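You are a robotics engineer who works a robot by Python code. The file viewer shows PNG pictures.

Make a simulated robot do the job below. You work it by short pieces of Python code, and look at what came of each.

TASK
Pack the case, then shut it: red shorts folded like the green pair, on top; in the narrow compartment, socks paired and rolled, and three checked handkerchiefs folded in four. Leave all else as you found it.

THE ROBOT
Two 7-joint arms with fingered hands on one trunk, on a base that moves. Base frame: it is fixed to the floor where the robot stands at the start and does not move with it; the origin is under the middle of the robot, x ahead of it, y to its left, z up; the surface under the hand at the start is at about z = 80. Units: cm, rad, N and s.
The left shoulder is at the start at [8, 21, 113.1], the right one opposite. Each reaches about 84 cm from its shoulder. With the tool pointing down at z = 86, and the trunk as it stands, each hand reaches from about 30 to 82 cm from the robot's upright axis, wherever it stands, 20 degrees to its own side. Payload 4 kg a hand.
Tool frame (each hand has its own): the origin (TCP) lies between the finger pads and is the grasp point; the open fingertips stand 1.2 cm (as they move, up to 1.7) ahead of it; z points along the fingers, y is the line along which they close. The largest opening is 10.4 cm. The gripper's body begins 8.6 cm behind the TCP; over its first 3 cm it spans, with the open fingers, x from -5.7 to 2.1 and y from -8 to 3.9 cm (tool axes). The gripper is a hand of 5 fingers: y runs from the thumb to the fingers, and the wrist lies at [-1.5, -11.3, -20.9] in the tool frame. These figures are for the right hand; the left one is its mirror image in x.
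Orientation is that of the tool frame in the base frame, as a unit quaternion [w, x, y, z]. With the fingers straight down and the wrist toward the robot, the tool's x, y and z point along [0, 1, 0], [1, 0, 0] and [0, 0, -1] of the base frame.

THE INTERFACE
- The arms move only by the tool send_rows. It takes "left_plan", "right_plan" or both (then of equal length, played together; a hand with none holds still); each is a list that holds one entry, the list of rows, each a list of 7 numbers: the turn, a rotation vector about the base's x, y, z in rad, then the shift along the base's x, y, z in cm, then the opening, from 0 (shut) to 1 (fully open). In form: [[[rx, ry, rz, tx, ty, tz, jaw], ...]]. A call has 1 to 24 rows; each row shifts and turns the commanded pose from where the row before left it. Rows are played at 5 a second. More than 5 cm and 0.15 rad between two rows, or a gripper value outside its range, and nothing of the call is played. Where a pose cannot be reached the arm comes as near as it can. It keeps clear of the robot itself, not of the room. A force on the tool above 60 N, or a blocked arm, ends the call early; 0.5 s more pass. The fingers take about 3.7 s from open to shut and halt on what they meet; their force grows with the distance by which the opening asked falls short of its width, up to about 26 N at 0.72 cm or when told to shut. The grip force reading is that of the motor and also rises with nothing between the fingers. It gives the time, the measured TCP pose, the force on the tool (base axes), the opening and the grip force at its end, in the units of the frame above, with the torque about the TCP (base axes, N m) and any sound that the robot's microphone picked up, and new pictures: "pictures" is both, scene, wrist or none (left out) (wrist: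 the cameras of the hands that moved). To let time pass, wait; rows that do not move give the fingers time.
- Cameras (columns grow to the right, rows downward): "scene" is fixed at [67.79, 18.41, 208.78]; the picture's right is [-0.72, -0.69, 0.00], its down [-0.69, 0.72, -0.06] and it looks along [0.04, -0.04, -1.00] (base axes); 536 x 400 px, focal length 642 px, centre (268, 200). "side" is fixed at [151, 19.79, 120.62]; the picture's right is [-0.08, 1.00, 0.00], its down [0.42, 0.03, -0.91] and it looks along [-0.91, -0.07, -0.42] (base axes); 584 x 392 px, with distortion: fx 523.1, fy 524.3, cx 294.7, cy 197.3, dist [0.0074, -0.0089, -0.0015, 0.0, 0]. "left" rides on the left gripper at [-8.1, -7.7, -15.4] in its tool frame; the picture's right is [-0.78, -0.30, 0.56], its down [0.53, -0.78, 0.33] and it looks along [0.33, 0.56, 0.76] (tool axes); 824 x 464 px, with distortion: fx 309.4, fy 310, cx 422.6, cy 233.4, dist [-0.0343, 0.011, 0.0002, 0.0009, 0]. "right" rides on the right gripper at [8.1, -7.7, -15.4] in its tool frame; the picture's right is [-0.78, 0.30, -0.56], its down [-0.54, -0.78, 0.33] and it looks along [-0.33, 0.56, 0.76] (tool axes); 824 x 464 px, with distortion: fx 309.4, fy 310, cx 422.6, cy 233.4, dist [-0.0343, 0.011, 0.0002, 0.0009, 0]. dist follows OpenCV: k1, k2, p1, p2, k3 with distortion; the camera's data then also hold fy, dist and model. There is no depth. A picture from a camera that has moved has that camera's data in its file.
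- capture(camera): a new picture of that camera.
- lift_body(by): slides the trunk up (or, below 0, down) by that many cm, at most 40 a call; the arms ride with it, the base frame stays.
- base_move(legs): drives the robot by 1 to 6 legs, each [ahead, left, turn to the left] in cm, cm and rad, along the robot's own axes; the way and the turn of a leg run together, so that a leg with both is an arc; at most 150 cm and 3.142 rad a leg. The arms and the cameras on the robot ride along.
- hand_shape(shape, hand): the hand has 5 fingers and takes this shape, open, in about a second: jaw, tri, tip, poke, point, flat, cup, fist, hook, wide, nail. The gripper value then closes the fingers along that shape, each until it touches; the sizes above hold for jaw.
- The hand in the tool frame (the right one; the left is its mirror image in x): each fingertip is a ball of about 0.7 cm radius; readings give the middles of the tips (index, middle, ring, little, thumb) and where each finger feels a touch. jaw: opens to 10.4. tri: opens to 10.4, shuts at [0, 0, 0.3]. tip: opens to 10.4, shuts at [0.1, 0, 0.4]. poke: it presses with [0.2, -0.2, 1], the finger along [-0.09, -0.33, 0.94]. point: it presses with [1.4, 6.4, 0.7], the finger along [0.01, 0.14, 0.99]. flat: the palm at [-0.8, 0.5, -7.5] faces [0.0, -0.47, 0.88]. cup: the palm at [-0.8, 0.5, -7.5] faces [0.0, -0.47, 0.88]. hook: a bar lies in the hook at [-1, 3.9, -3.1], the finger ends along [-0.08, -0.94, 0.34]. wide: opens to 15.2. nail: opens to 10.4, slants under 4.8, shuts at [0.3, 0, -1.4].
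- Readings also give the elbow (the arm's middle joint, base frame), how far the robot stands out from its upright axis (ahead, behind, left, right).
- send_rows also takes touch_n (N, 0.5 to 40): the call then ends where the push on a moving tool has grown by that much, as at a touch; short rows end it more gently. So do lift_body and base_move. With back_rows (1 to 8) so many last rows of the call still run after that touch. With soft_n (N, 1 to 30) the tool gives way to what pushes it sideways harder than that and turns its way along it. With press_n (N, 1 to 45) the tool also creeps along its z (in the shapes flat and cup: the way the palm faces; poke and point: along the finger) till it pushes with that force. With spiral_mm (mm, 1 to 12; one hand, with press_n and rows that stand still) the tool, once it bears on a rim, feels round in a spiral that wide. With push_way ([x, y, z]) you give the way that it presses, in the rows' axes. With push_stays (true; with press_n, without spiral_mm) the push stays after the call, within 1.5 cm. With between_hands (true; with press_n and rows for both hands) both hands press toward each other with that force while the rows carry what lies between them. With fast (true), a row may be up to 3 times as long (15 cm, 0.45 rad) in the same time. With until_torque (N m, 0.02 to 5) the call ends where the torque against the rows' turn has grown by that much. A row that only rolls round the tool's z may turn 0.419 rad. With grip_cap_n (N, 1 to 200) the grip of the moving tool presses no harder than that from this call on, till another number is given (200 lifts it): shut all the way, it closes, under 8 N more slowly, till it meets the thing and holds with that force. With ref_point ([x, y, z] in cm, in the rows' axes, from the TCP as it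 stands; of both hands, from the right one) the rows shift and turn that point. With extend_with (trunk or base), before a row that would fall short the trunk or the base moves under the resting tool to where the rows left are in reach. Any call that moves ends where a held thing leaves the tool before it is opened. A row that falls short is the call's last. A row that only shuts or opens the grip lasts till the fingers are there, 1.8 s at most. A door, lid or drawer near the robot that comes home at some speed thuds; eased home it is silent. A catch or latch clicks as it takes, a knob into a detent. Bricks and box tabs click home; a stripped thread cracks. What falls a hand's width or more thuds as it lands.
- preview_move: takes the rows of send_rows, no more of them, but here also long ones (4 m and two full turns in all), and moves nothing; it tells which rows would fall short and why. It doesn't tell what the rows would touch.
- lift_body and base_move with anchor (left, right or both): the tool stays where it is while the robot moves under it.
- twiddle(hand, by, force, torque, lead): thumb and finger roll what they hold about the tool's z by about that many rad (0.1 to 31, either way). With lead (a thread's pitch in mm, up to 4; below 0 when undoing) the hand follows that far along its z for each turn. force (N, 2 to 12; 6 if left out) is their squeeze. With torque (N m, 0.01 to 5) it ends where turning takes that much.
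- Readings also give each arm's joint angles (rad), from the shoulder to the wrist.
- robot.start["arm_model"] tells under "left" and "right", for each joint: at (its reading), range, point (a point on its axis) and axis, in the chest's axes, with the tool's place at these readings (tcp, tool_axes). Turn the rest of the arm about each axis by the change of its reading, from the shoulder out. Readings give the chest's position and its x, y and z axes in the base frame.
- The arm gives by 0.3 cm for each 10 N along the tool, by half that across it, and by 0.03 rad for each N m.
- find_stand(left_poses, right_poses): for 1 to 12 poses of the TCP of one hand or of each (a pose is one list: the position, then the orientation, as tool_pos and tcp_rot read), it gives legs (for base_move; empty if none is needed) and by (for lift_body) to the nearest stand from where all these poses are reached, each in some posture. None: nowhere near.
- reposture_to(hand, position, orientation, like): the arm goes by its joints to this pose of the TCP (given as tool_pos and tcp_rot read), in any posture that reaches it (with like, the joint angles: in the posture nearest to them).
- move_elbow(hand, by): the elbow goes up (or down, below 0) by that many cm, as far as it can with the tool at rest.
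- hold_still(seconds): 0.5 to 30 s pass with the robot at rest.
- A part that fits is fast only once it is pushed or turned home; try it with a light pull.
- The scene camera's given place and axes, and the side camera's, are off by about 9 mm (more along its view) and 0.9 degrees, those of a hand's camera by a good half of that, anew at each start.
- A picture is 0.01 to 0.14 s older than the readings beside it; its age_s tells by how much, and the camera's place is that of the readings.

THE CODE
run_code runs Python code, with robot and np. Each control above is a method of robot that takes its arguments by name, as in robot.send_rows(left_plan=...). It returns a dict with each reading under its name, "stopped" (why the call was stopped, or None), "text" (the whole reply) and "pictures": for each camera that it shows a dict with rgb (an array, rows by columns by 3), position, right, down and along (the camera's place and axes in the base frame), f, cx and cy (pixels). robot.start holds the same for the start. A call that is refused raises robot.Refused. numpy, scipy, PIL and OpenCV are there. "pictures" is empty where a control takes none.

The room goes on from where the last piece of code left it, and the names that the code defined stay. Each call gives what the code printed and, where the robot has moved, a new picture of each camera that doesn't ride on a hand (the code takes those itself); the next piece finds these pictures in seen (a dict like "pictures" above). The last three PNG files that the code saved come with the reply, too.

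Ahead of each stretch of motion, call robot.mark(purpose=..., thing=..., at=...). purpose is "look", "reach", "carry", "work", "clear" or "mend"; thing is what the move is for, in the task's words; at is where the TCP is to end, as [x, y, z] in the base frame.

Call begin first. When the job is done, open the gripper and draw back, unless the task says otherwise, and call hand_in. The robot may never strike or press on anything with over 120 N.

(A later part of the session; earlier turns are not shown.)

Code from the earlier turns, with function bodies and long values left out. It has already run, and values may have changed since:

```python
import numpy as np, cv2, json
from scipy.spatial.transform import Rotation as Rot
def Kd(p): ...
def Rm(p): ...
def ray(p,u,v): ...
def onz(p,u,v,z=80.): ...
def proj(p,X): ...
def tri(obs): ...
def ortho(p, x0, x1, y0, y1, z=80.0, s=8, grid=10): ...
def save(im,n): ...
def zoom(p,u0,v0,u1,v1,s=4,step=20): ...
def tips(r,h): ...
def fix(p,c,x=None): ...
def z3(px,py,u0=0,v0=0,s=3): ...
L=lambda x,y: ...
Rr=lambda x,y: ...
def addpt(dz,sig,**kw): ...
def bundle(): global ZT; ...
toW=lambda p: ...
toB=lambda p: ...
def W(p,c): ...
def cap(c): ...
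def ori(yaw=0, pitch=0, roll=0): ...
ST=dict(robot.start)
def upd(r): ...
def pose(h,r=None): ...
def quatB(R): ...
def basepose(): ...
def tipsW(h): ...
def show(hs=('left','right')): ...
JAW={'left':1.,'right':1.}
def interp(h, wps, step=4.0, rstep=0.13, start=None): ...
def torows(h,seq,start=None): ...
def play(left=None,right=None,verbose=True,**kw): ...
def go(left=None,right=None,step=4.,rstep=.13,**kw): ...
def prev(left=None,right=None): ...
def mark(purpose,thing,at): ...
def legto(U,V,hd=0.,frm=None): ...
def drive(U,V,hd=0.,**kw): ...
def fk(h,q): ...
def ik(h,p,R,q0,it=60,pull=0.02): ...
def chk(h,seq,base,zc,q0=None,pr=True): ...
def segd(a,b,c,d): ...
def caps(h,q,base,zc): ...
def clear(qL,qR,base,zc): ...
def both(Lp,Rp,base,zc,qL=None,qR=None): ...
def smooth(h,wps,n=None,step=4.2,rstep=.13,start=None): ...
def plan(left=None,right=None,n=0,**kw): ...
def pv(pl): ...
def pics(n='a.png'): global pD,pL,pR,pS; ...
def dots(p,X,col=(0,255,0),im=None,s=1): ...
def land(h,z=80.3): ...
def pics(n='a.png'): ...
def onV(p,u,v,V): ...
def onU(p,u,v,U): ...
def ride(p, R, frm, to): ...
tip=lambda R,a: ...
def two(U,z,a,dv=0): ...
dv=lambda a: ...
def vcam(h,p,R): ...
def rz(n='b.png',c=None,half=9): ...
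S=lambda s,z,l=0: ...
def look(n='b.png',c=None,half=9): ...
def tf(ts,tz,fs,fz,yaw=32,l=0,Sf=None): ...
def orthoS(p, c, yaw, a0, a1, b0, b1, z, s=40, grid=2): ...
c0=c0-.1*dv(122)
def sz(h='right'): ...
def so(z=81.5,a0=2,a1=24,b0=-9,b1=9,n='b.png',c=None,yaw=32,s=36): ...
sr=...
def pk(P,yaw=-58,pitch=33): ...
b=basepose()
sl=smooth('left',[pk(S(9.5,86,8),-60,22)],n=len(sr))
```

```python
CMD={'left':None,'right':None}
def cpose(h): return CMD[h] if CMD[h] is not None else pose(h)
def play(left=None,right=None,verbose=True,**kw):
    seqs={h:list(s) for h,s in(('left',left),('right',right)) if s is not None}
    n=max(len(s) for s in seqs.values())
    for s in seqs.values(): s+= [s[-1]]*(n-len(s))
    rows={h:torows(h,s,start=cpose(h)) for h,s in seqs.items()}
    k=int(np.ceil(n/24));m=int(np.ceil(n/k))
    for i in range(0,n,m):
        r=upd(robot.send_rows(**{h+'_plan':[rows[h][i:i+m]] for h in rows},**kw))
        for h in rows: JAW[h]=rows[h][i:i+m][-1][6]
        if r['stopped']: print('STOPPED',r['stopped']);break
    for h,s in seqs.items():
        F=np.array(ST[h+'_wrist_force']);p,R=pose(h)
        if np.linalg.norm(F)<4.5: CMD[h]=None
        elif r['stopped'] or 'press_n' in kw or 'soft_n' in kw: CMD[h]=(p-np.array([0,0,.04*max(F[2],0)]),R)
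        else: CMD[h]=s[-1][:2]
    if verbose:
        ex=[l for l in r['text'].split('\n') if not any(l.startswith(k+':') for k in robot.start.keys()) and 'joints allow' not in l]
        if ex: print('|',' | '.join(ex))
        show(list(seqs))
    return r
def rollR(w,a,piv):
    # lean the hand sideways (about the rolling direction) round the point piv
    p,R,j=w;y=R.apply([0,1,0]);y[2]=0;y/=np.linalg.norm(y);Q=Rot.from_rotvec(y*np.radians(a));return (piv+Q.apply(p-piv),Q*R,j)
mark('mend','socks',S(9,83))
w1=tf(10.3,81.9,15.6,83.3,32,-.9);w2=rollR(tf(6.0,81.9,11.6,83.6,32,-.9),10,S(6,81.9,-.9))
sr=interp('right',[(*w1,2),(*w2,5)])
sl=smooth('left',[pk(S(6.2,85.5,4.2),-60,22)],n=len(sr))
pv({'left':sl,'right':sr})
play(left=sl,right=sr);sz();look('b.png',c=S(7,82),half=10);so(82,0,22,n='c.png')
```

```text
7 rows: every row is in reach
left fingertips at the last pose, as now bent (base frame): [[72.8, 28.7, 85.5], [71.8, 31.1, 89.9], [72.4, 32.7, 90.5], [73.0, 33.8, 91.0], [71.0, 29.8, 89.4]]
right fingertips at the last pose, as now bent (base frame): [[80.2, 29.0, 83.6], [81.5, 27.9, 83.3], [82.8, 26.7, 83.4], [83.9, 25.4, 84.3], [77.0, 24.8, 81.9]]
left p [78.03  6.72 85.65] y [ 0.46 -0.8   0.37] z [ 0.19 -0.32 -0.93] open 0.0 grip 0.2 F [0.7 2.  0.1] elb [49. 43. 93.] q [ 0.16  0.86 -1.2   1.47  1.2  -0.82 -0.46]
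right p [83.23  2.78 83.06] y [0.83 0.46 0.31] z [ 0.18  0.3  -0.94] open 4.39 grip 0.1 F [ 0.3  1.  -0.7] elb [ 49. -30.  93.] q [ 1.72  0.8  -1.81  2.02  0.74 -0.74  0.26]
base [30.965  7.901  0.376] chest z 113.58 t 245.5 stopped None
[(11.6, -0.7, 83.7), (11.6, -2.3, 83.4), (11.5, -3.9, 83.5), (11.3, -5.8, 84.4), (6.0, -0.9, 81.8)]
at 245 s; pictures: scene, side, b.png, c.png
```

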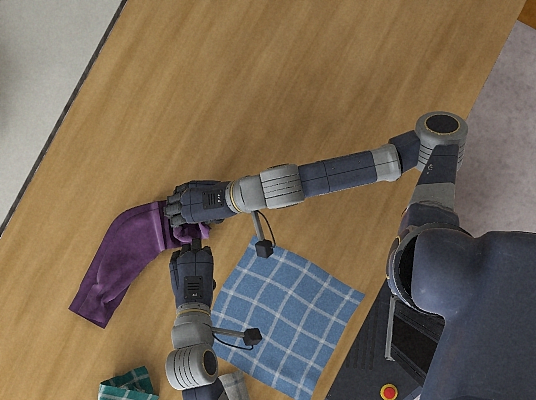

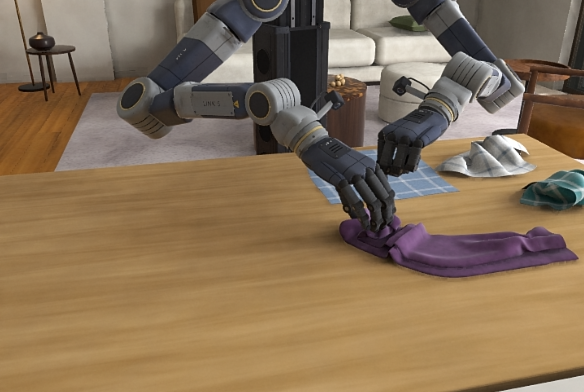

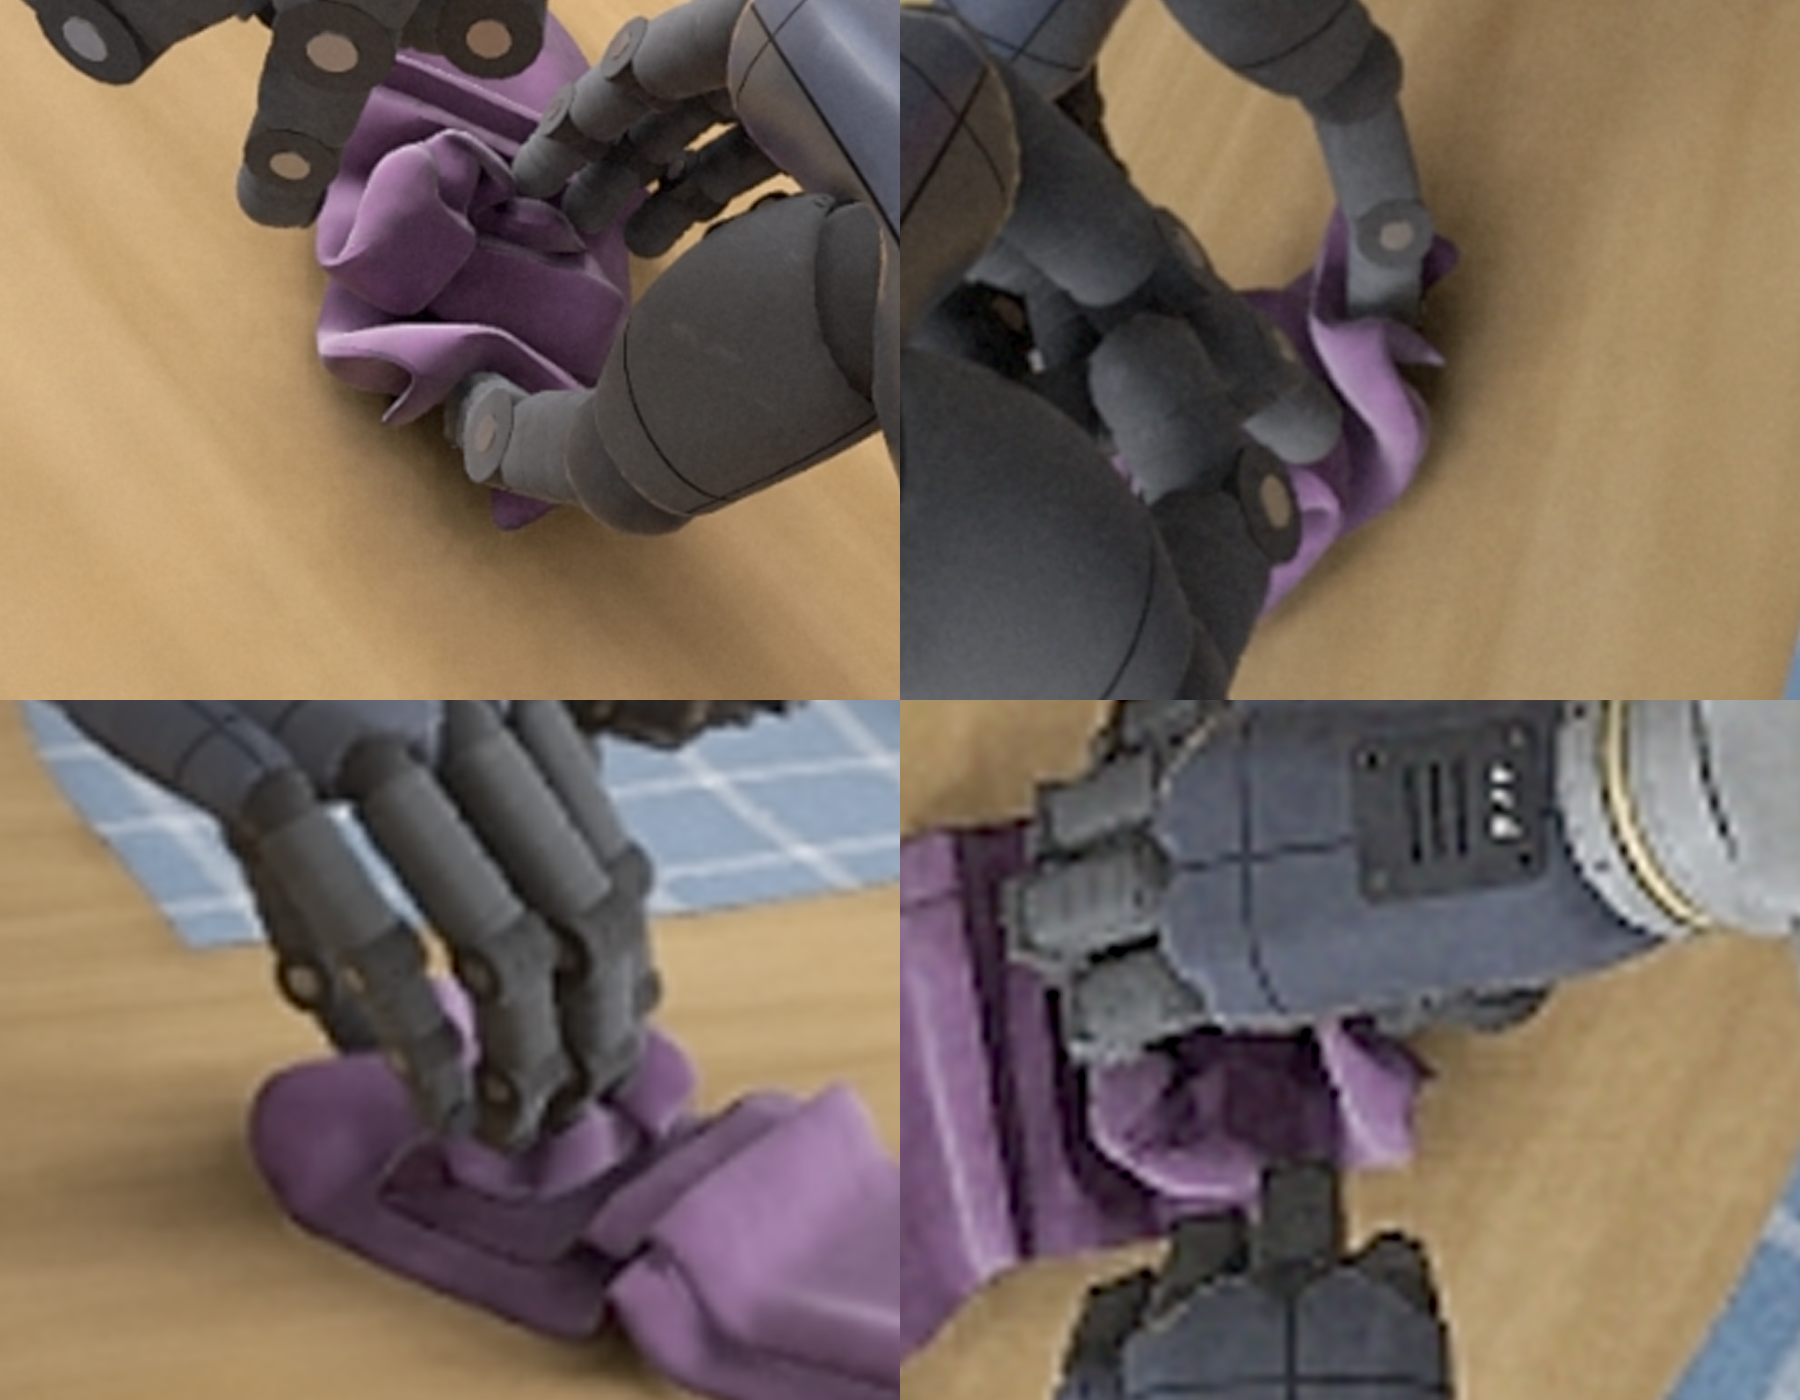

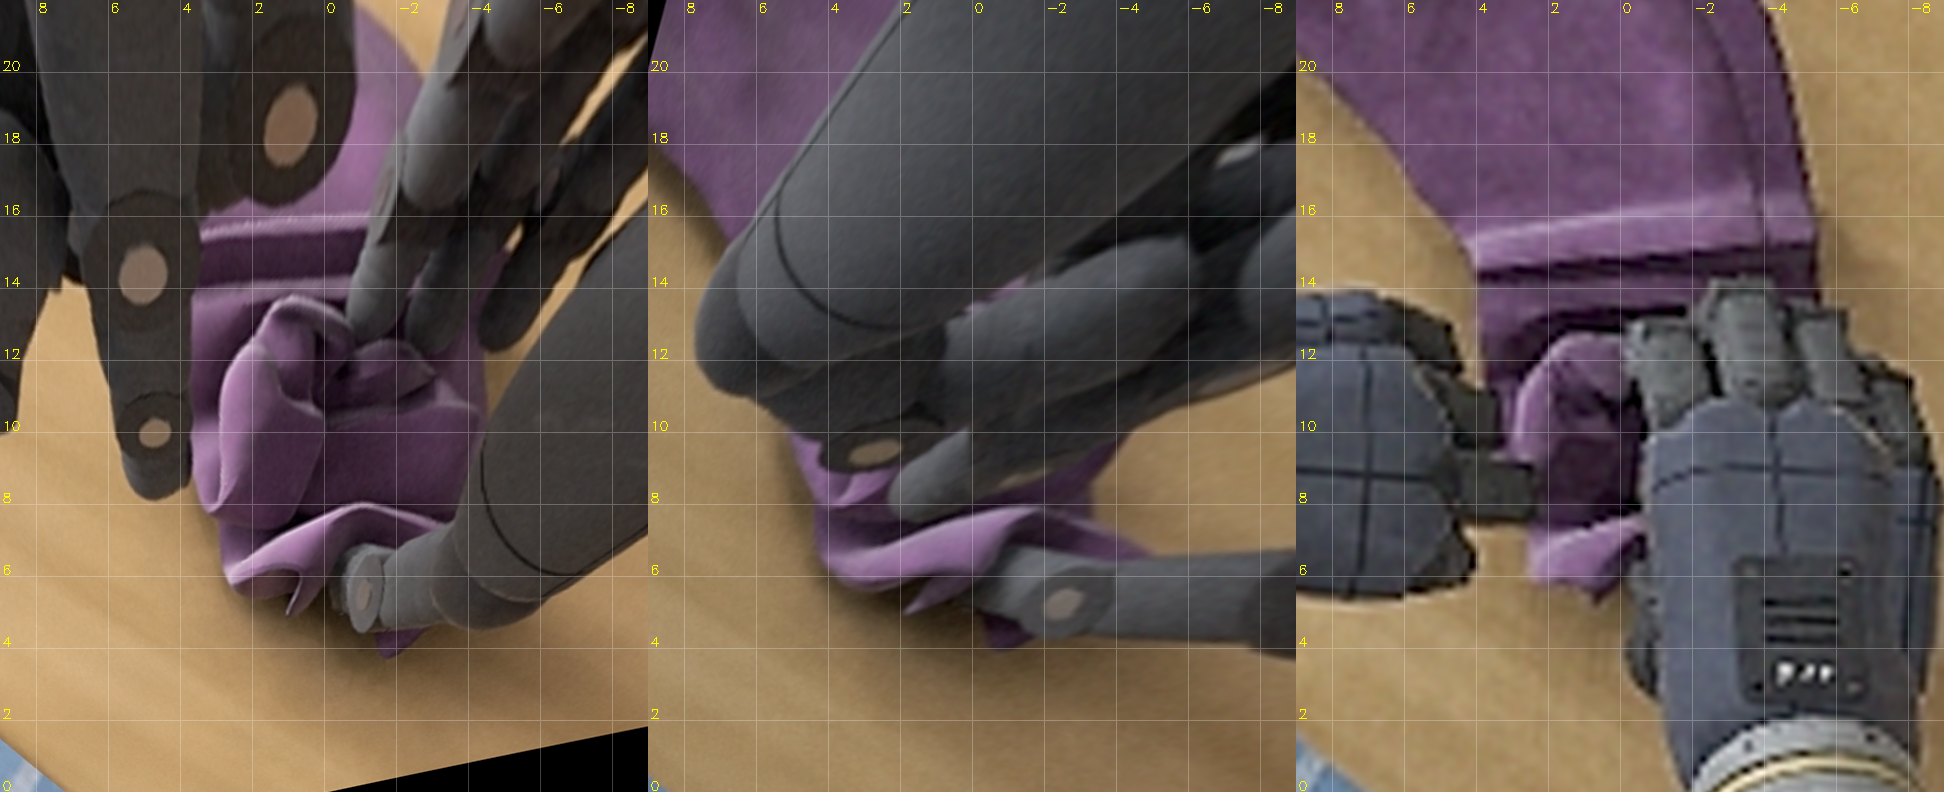

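```python
def tfr(ts,tz,fs,fz,yaw=32,l=0,roll=8,Sf=None):
    Sf=Sf or S
    return rollR(tf(ts,tz,fs,fz,yaw,l,Sf),roll,Sf((ts+fs)/2,(tz+fz)/2,l))
mark('mend','socks',S(7.5,82.3))
L=-.3
sr=interp('right',[(*tfr(6.2,82.2,13.5,83.2,32,-.6),2),(*tfr(6.4,82.3,13.4,81.15,32,L),3),(*tfr(6.4,82.3,9.6,81.15,32,L),7)])
sl=smooth('left',[pk(S(8,87,9),-60,22)],n=4)
play(left=sl,right=sr);sz();look('b.png',c=S(8,82),half=10);so(82,0,22,n='c.png')
```

```text
left p [77.04 11.91 87.25] y [ 0.46 -0.8   0.38] z [ 0.19 -0.33 -0.92] open 0.0 grip 0.1 F [-1.   1.8 -0.4] elb [46. 46. 92.] q [ 0.32  0.83 -1.18  1.57  1.28 -0.92 -0.55]
right p [82.25  3.08 82.07] y [ 0.78  0.54 -0.31] z [-0.33 -0.05 -0.94] open 2.11 grip 6.7 F [ 0.4  0.6 -1.3] elb [ 65. -28. 100.] q [ 1.12  1.12 -1.49  1.73  1.13 -1.35  0.4 ]
base [30.965  7.901  0.376] chest z 113.49 t 248.4 stopped None
[(9.5, 0.4, 81.3), (9.6, -1.3, 81.1), (9.5, -3.0, 81.3), (10.1, -4.7, 82.1), (6.3, -0.3, 82.4)]
at 249 s; pictures: scene, side, b.png, c.png
```

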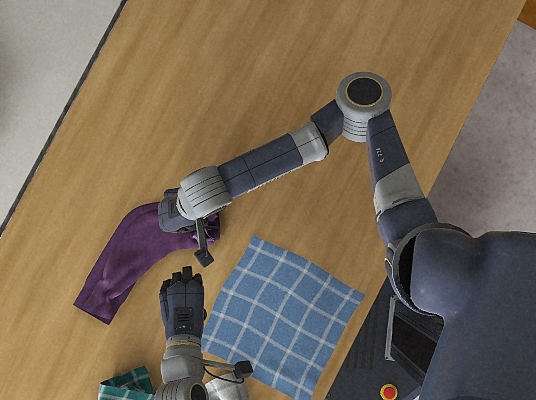

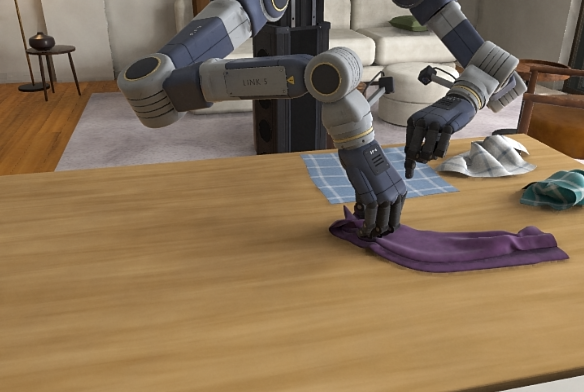

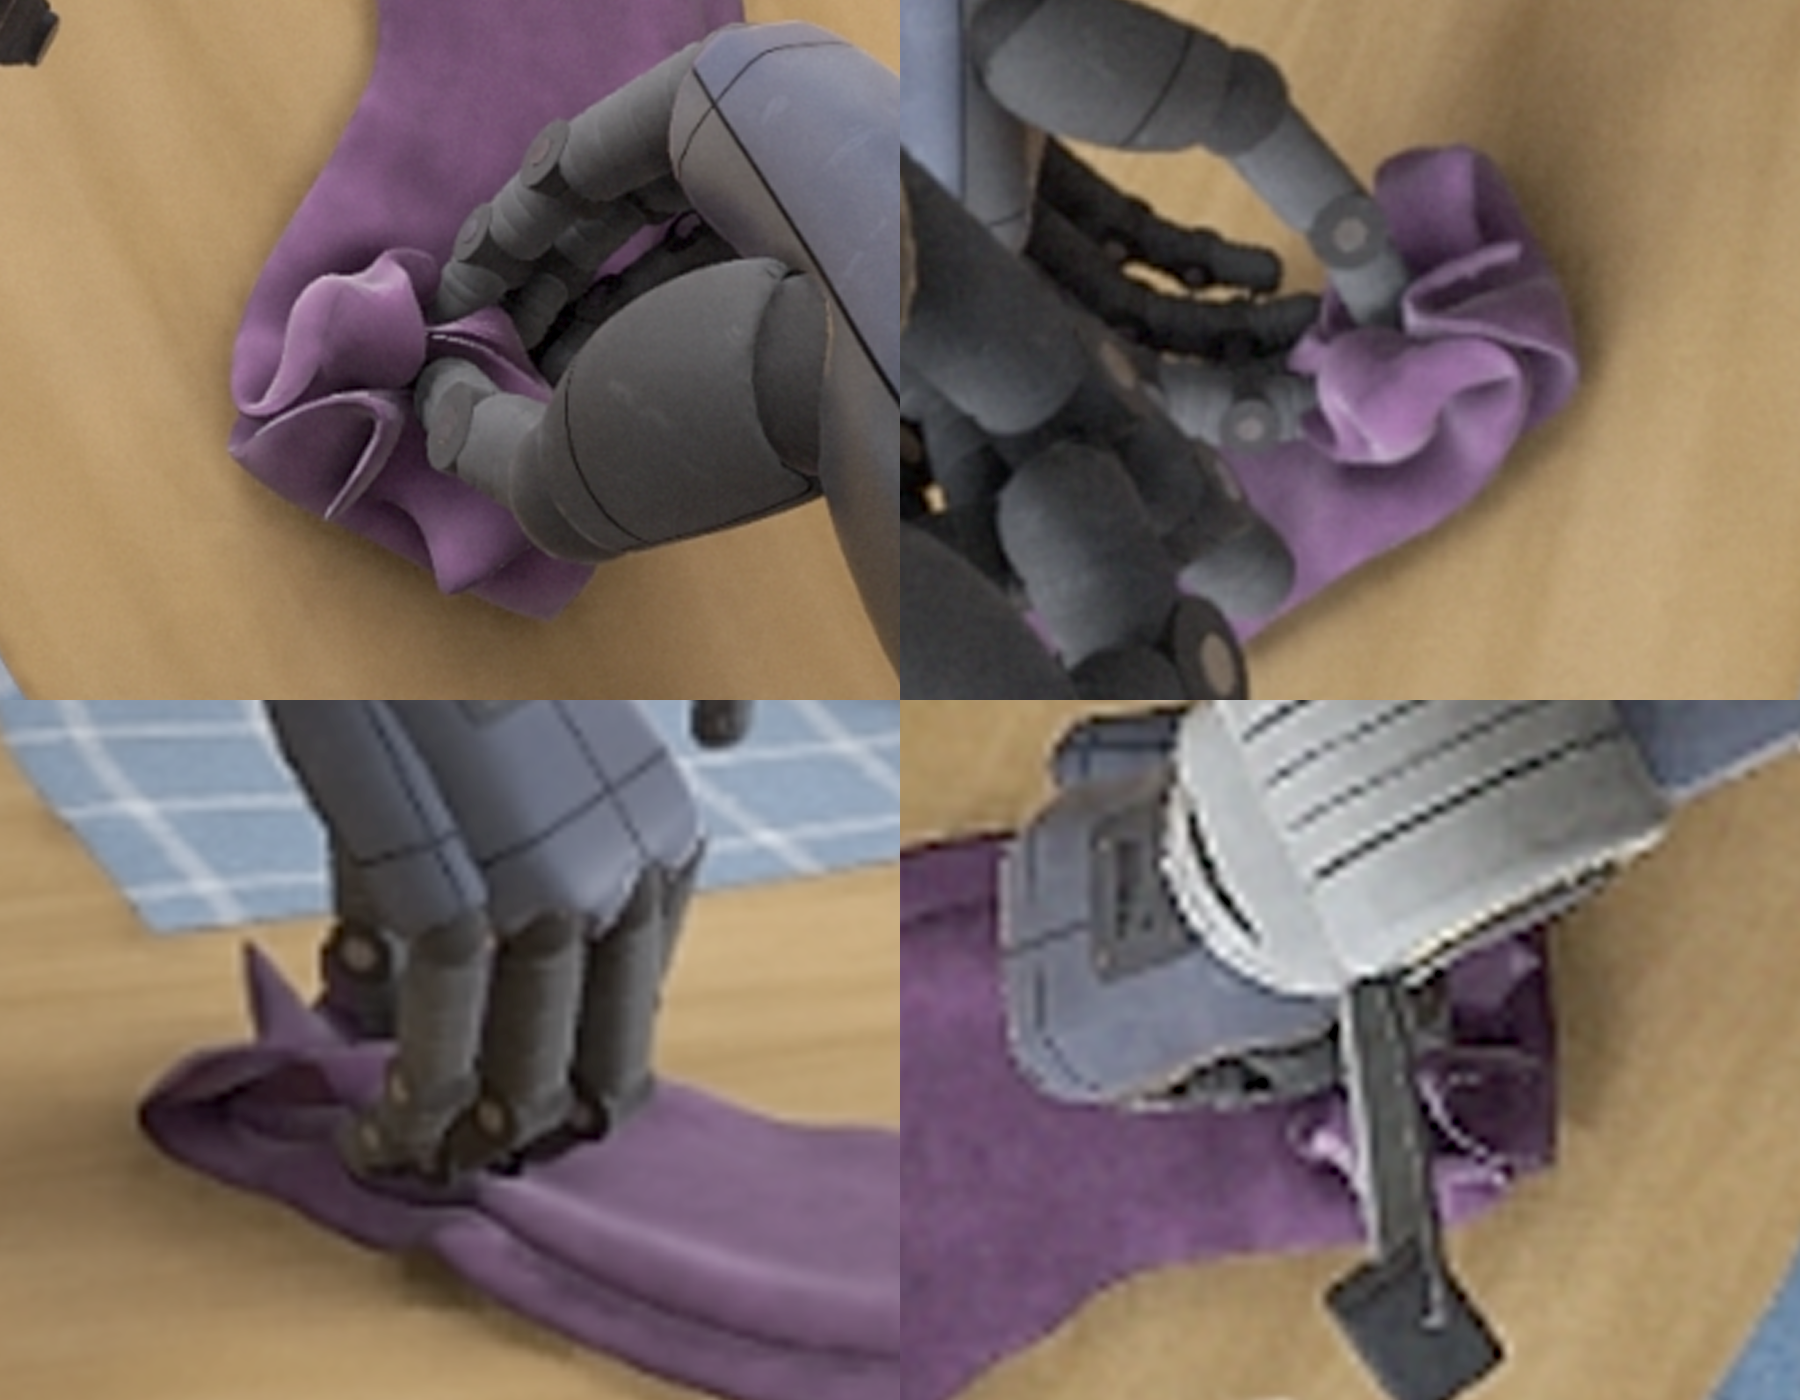

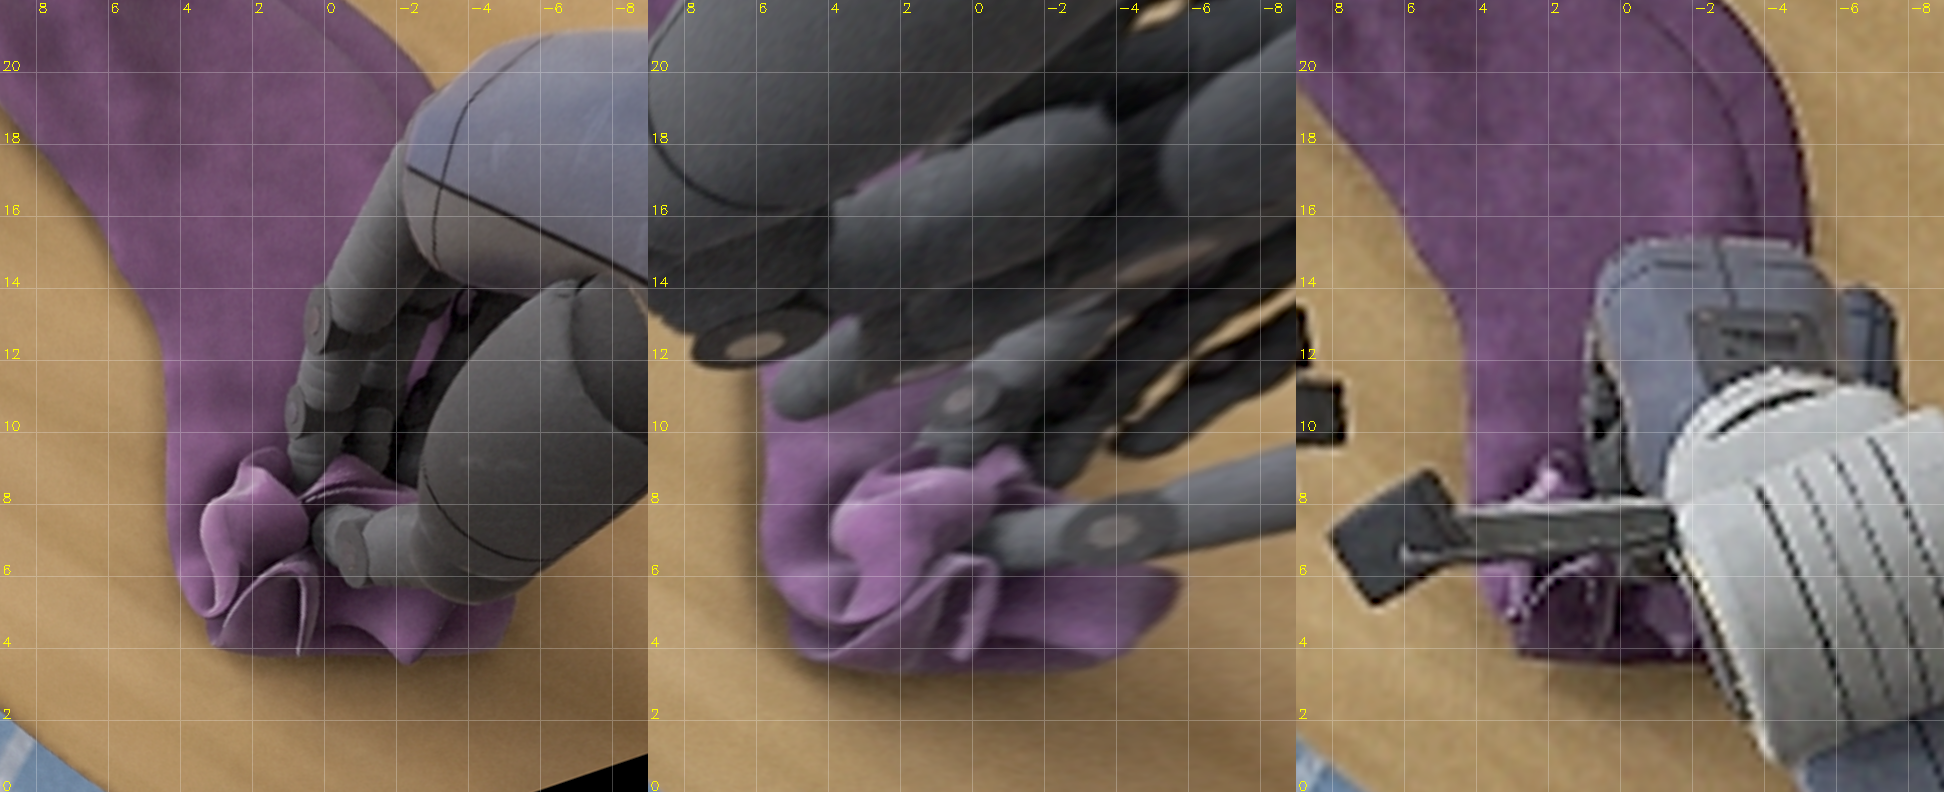

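```python
b=basepose()
for yaw,pit in[(-35,32),(-45,30),(-25,32)]:
    P=pk(S(4.9,82.0,1.8),yaw,pit)
    o,qs=both(P[:2],pose('right'),b,113.5)
    print(yaw,pit,o,[ (np.round(a,0).tolist(),np.round(c,0).tolist(),r) for a,c,r in caps('left',qs[0],b,113.5)][1:3])
sl=smooth('left',[pk(S(4.3,85.2,3.4),-40,30),pk(S(4.9,82.0,1.8),-40,30)],n=8)
pv({'left':sl})
save(np.hstack([orthoS(p,c0,32,1,12,-6,6,83,70,1) for p in (pR,pL)]),'c.png')
```

```text
-35 32 [  0.     0.97  85.13   0.     0.72 101.97  -2.75] [([40.0, 36.0, 85.0], [62.0, 17.0, 94.0], 5), ([62.0, 17.0, 94.0], [75.0, 8.0, 87.0], 4.5)]
-45 30 [  0.     1.03  86.94   0.     0.72 101.97  -2.92] [([43.0, 39.0, 87.0], [65.0, 19.0, 94.0], 5), ([65.0, 19.0, 94.0], [76.0, 8.0, 88.0], 4.5)]
-25 32 [  0.     0.95  84.52   0.     0.72 101.97  -2.63] [([39.0, 34.0, 85.0], [60.0, 14.0, 94.0], 5), ([60.0, 14.0, 94.0], [74.0, 7.0, 87.0], 4.5)]
8 rows: every row is in reach
left fingertips at the last pose, as now bent (base frame): [[73.6, 25.8, 81.8], [71.4, 28.0, 85.9], [71.3, 29.8, 86.4], [71.4, 31.0, 86.9], [71.1, 26.5, 85.4]]
at 249 s; pictures: scene, side, c.png
```

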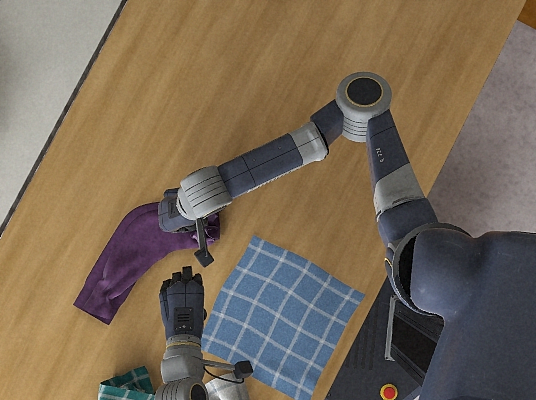

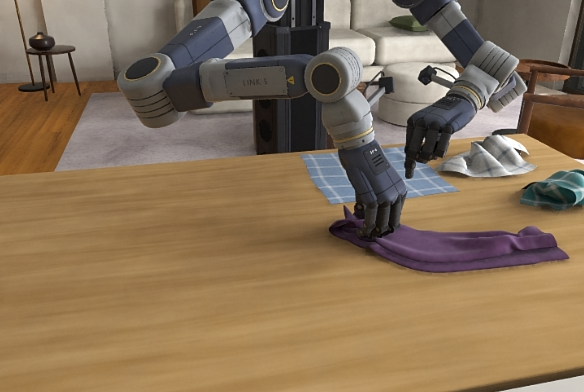

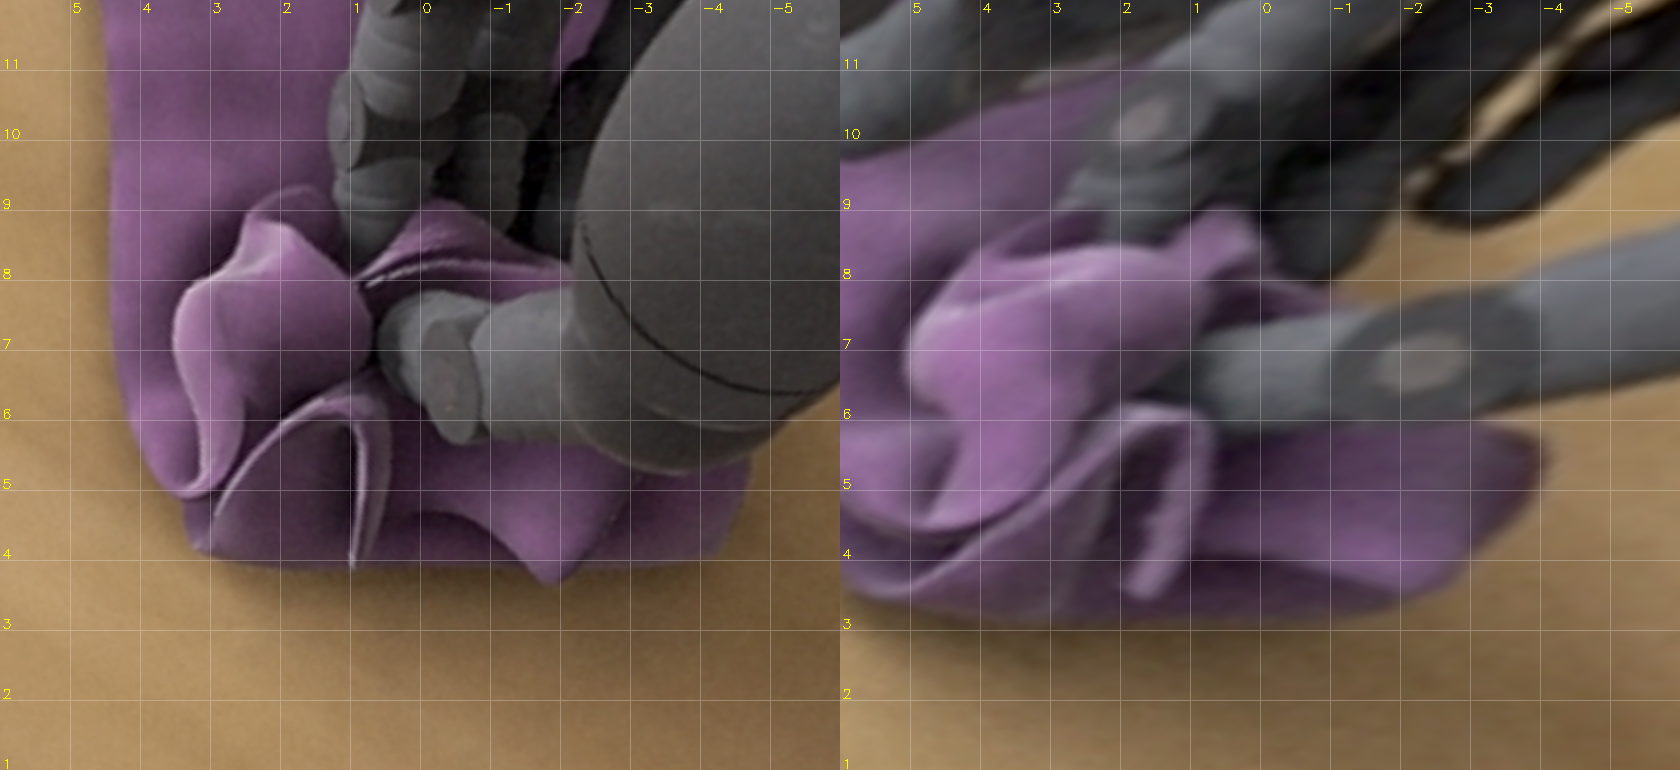

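```python
mark('work','socks',S(4.9,82,1.8))
upd(robot.lift_body(by=8,anchor='both'));show();sz()
P=pk(S(5.0,81.9,1.8),-42,28)
o,qs=both(P[:2],pose('right'),basepose(),ST['chest position'][2]);print(o)
if o[2]>90:
    sl=smooth('left',[pk(S(4.0,85.0,3.2),-42,28),pk(S(4.4,83.0,2.0),-42,28),P],n=9)
    play(left=sl);print(tipsW('left')[0]);look('b.png',c=S(7,82),half=9)
```

```text
left p [77.02 11.89 87.16] y [ 0.46 -0.8   0.38] z [ 0.19 -0.33 -0.93] open 0.0 grip 0.1 F [-0.2  0.6  0.5] elb [44. 44. 98.] q [ 0.35  0.7  -1.26  1.43  1.31 -0.8  -0.78]
right p [82.26  3.08 81.99] y [ 0.78  0.54 -0.31] z [-0.33 -0.05 -0.94] open 1.58 grip 0.2 F [-0.4  1.3  0.6] elb [ 63. -27. 104.] q [ 1.14  0.98 -1.64  1.61  1.   -1.18  0.33]
base [30.965  7.901  0.376] chest z 121.58 t 250.6 stopped None
[(9.2, 0.3, 81.4), (9.3, -1.4, 81.1), (8.9, -3.0, 81.3), (9.5, -4.7, 82.1), (6.6, -0.3, 82.3)]
[  0.     1.21  93.43   0.     0.75 102.96  -2.96]
left p [78.04  3.92 82.05] y [ 0.65 -0.59  0.47] z [ 0.35 -0.31 -0.88] open 0.0 grip 0.1 F [-0.   0.5  0.9] elb [41. 38. 94.] q [ 0.08  0.44 -1.17  1.36  0.55 -0.42 -0.17]
base [30.965  7.901  0.376] chest z 121.57 t 252.7 stopped None
[78.11617622  3.65154657 81.94773851]
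at 253 s; pictures: scene, side, b.png
```

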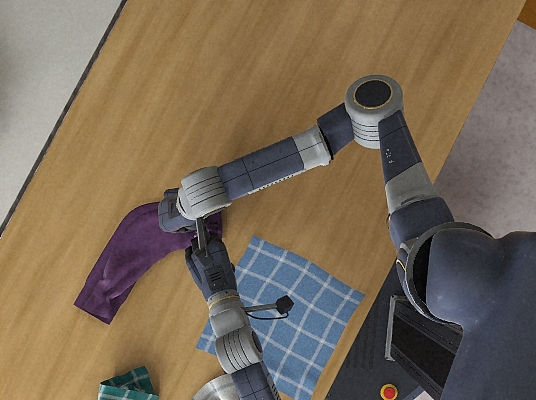

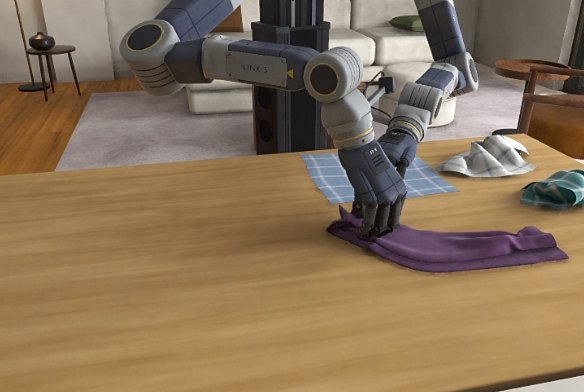

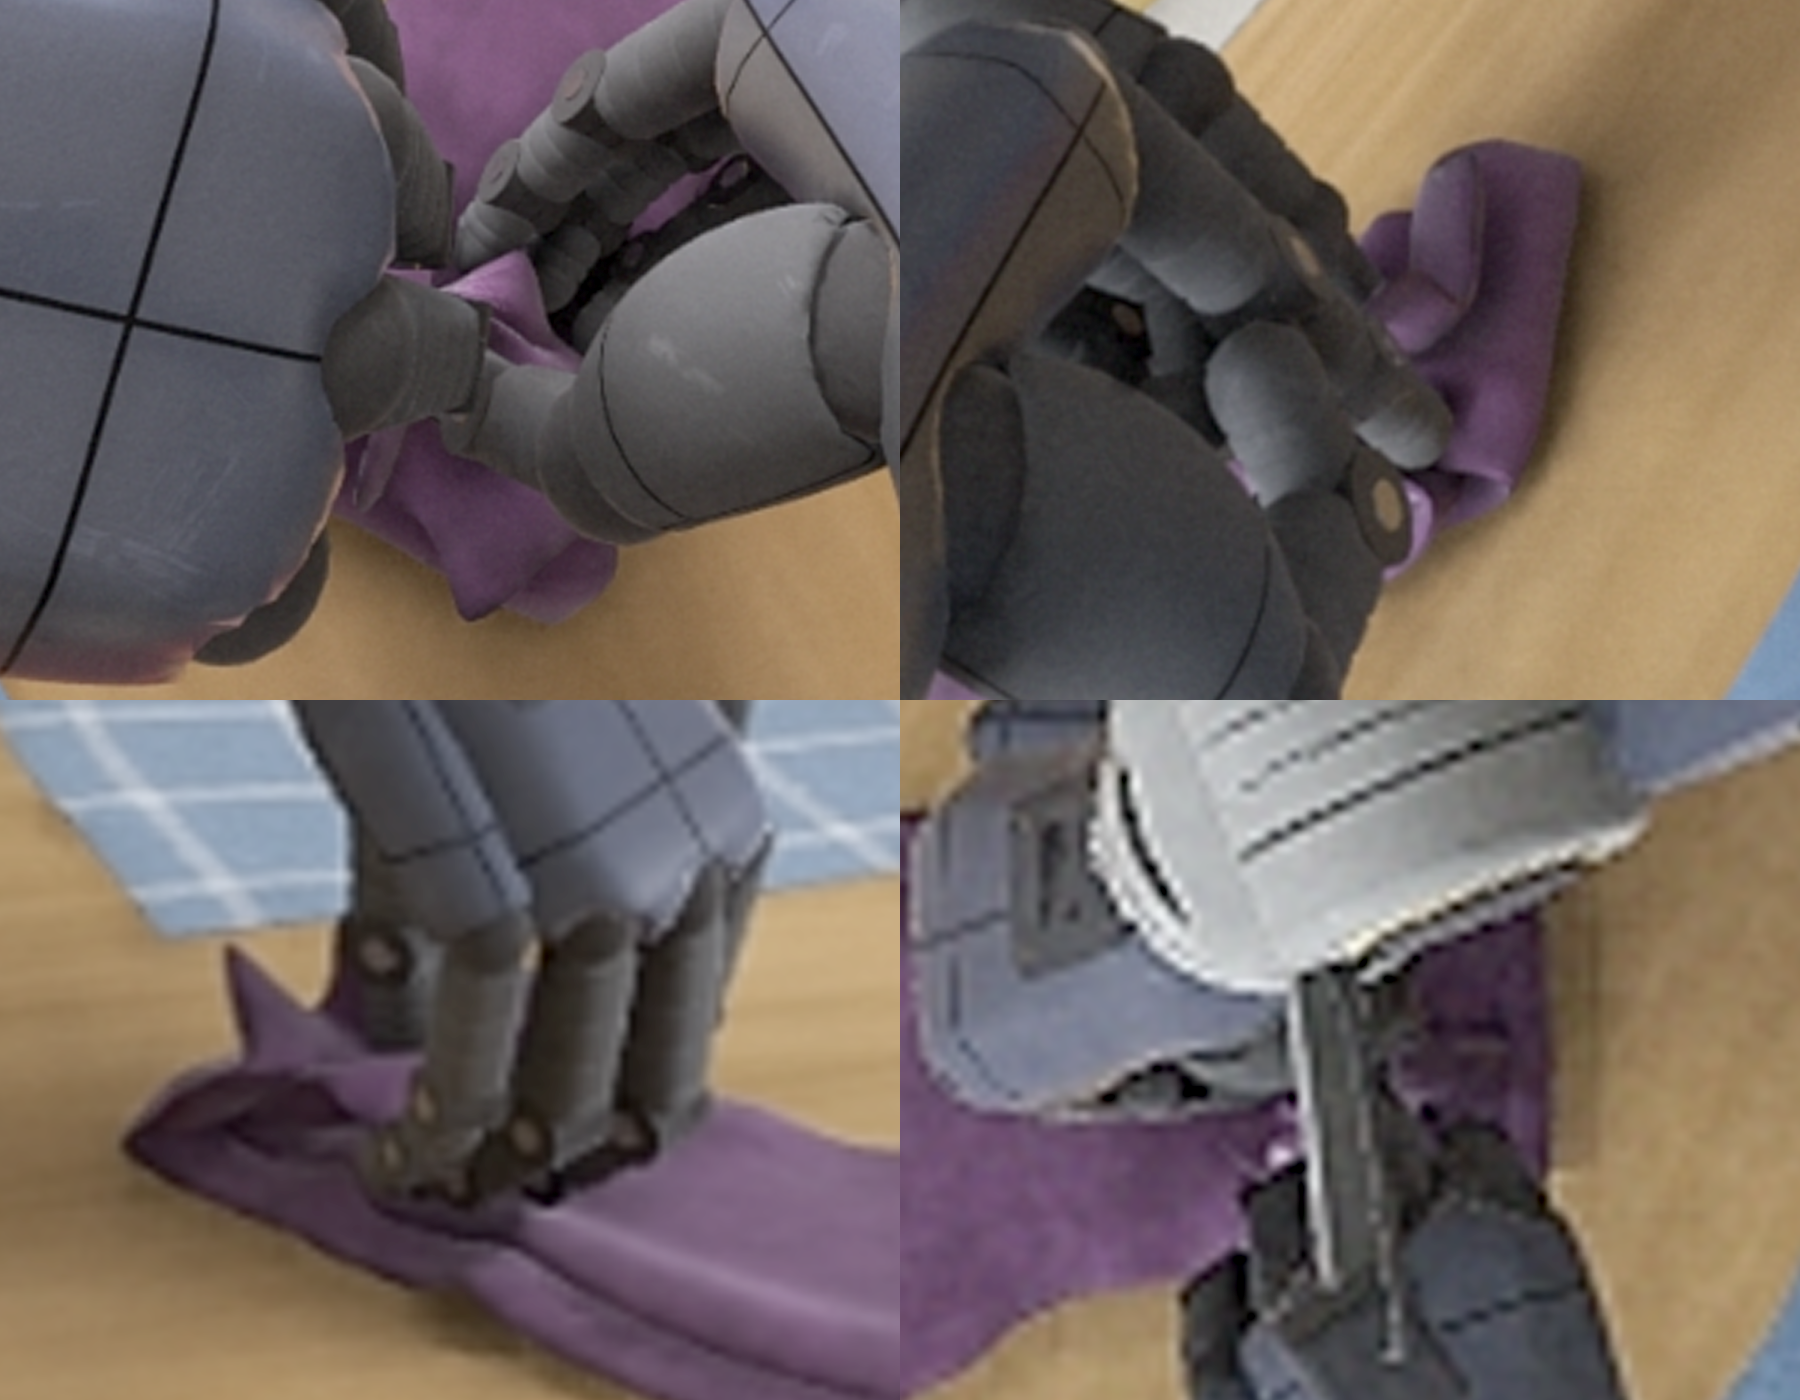

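```python
sl=interp('left',[(*pk(S(5.1,81.45,1.8),-42,28),2)])
sr=interp('right',[(*tfr(6.6,82.3,9.3,81.2,32,-.3),2),(*tfr(6.9,84.6,10.2,83.2,32,-.8),2),(*tfr(6.0,86.3,11.0,84.6,32,-1.2),2)])
pv({'right':sr})
play(left=sl,right=sr);sz();look('b.png',c=S(7,82),half=9)
save(np.hstack([orthoS(p,c0,32,0,13,-7,6,82.5,60,1) for p in (pR,pL)]),'c.png')
```

```text
6 rows: every row is in reach
right fingertips at the last pose, as now bent (base frame): [[79.1, 27.7, 85.2], [80.5, 26.7, 84.9], [81.4, 25.3, 85.1], [83.1, 24.6, 86.0], [77.9, 25.3, 85.9]]
left p [78.09  4.04 81.55] y [ 0.66 -0.59  0.47] z [ 0.34 -0.31 -0.88] open 0.0 grip 0.1 F [0.4 0.2 1.8] elb [41. 38. 94.] q [ 0.08  0.45 -1.18  1.34  0.58 -0.4  -0.18]
right p [83.13  2.56 85.78] y [ 0.78  0.54 -0.3 ] z [-0.32 -0.05 -0.94] open 3.5 grip 0.0 F [-0.8 -0.1 -1.4] elb [ 64. -28. 106.] q [ 1.14  1.04 -1.56  1.65  1.06 -1.25  0.33]
base [30.965  7.901  0.376] chest z 121.57 t 254.4 stopped None
[(11.0, -0.5, 84.7), (10.9, -2.2, 84.5), (11.1, -3.7, 84.5), (11.7, -5.6, 85.4), (5.9, -1.4, 86.3)]
at 254 s; pictures: scene, side, b.png, c.png
```

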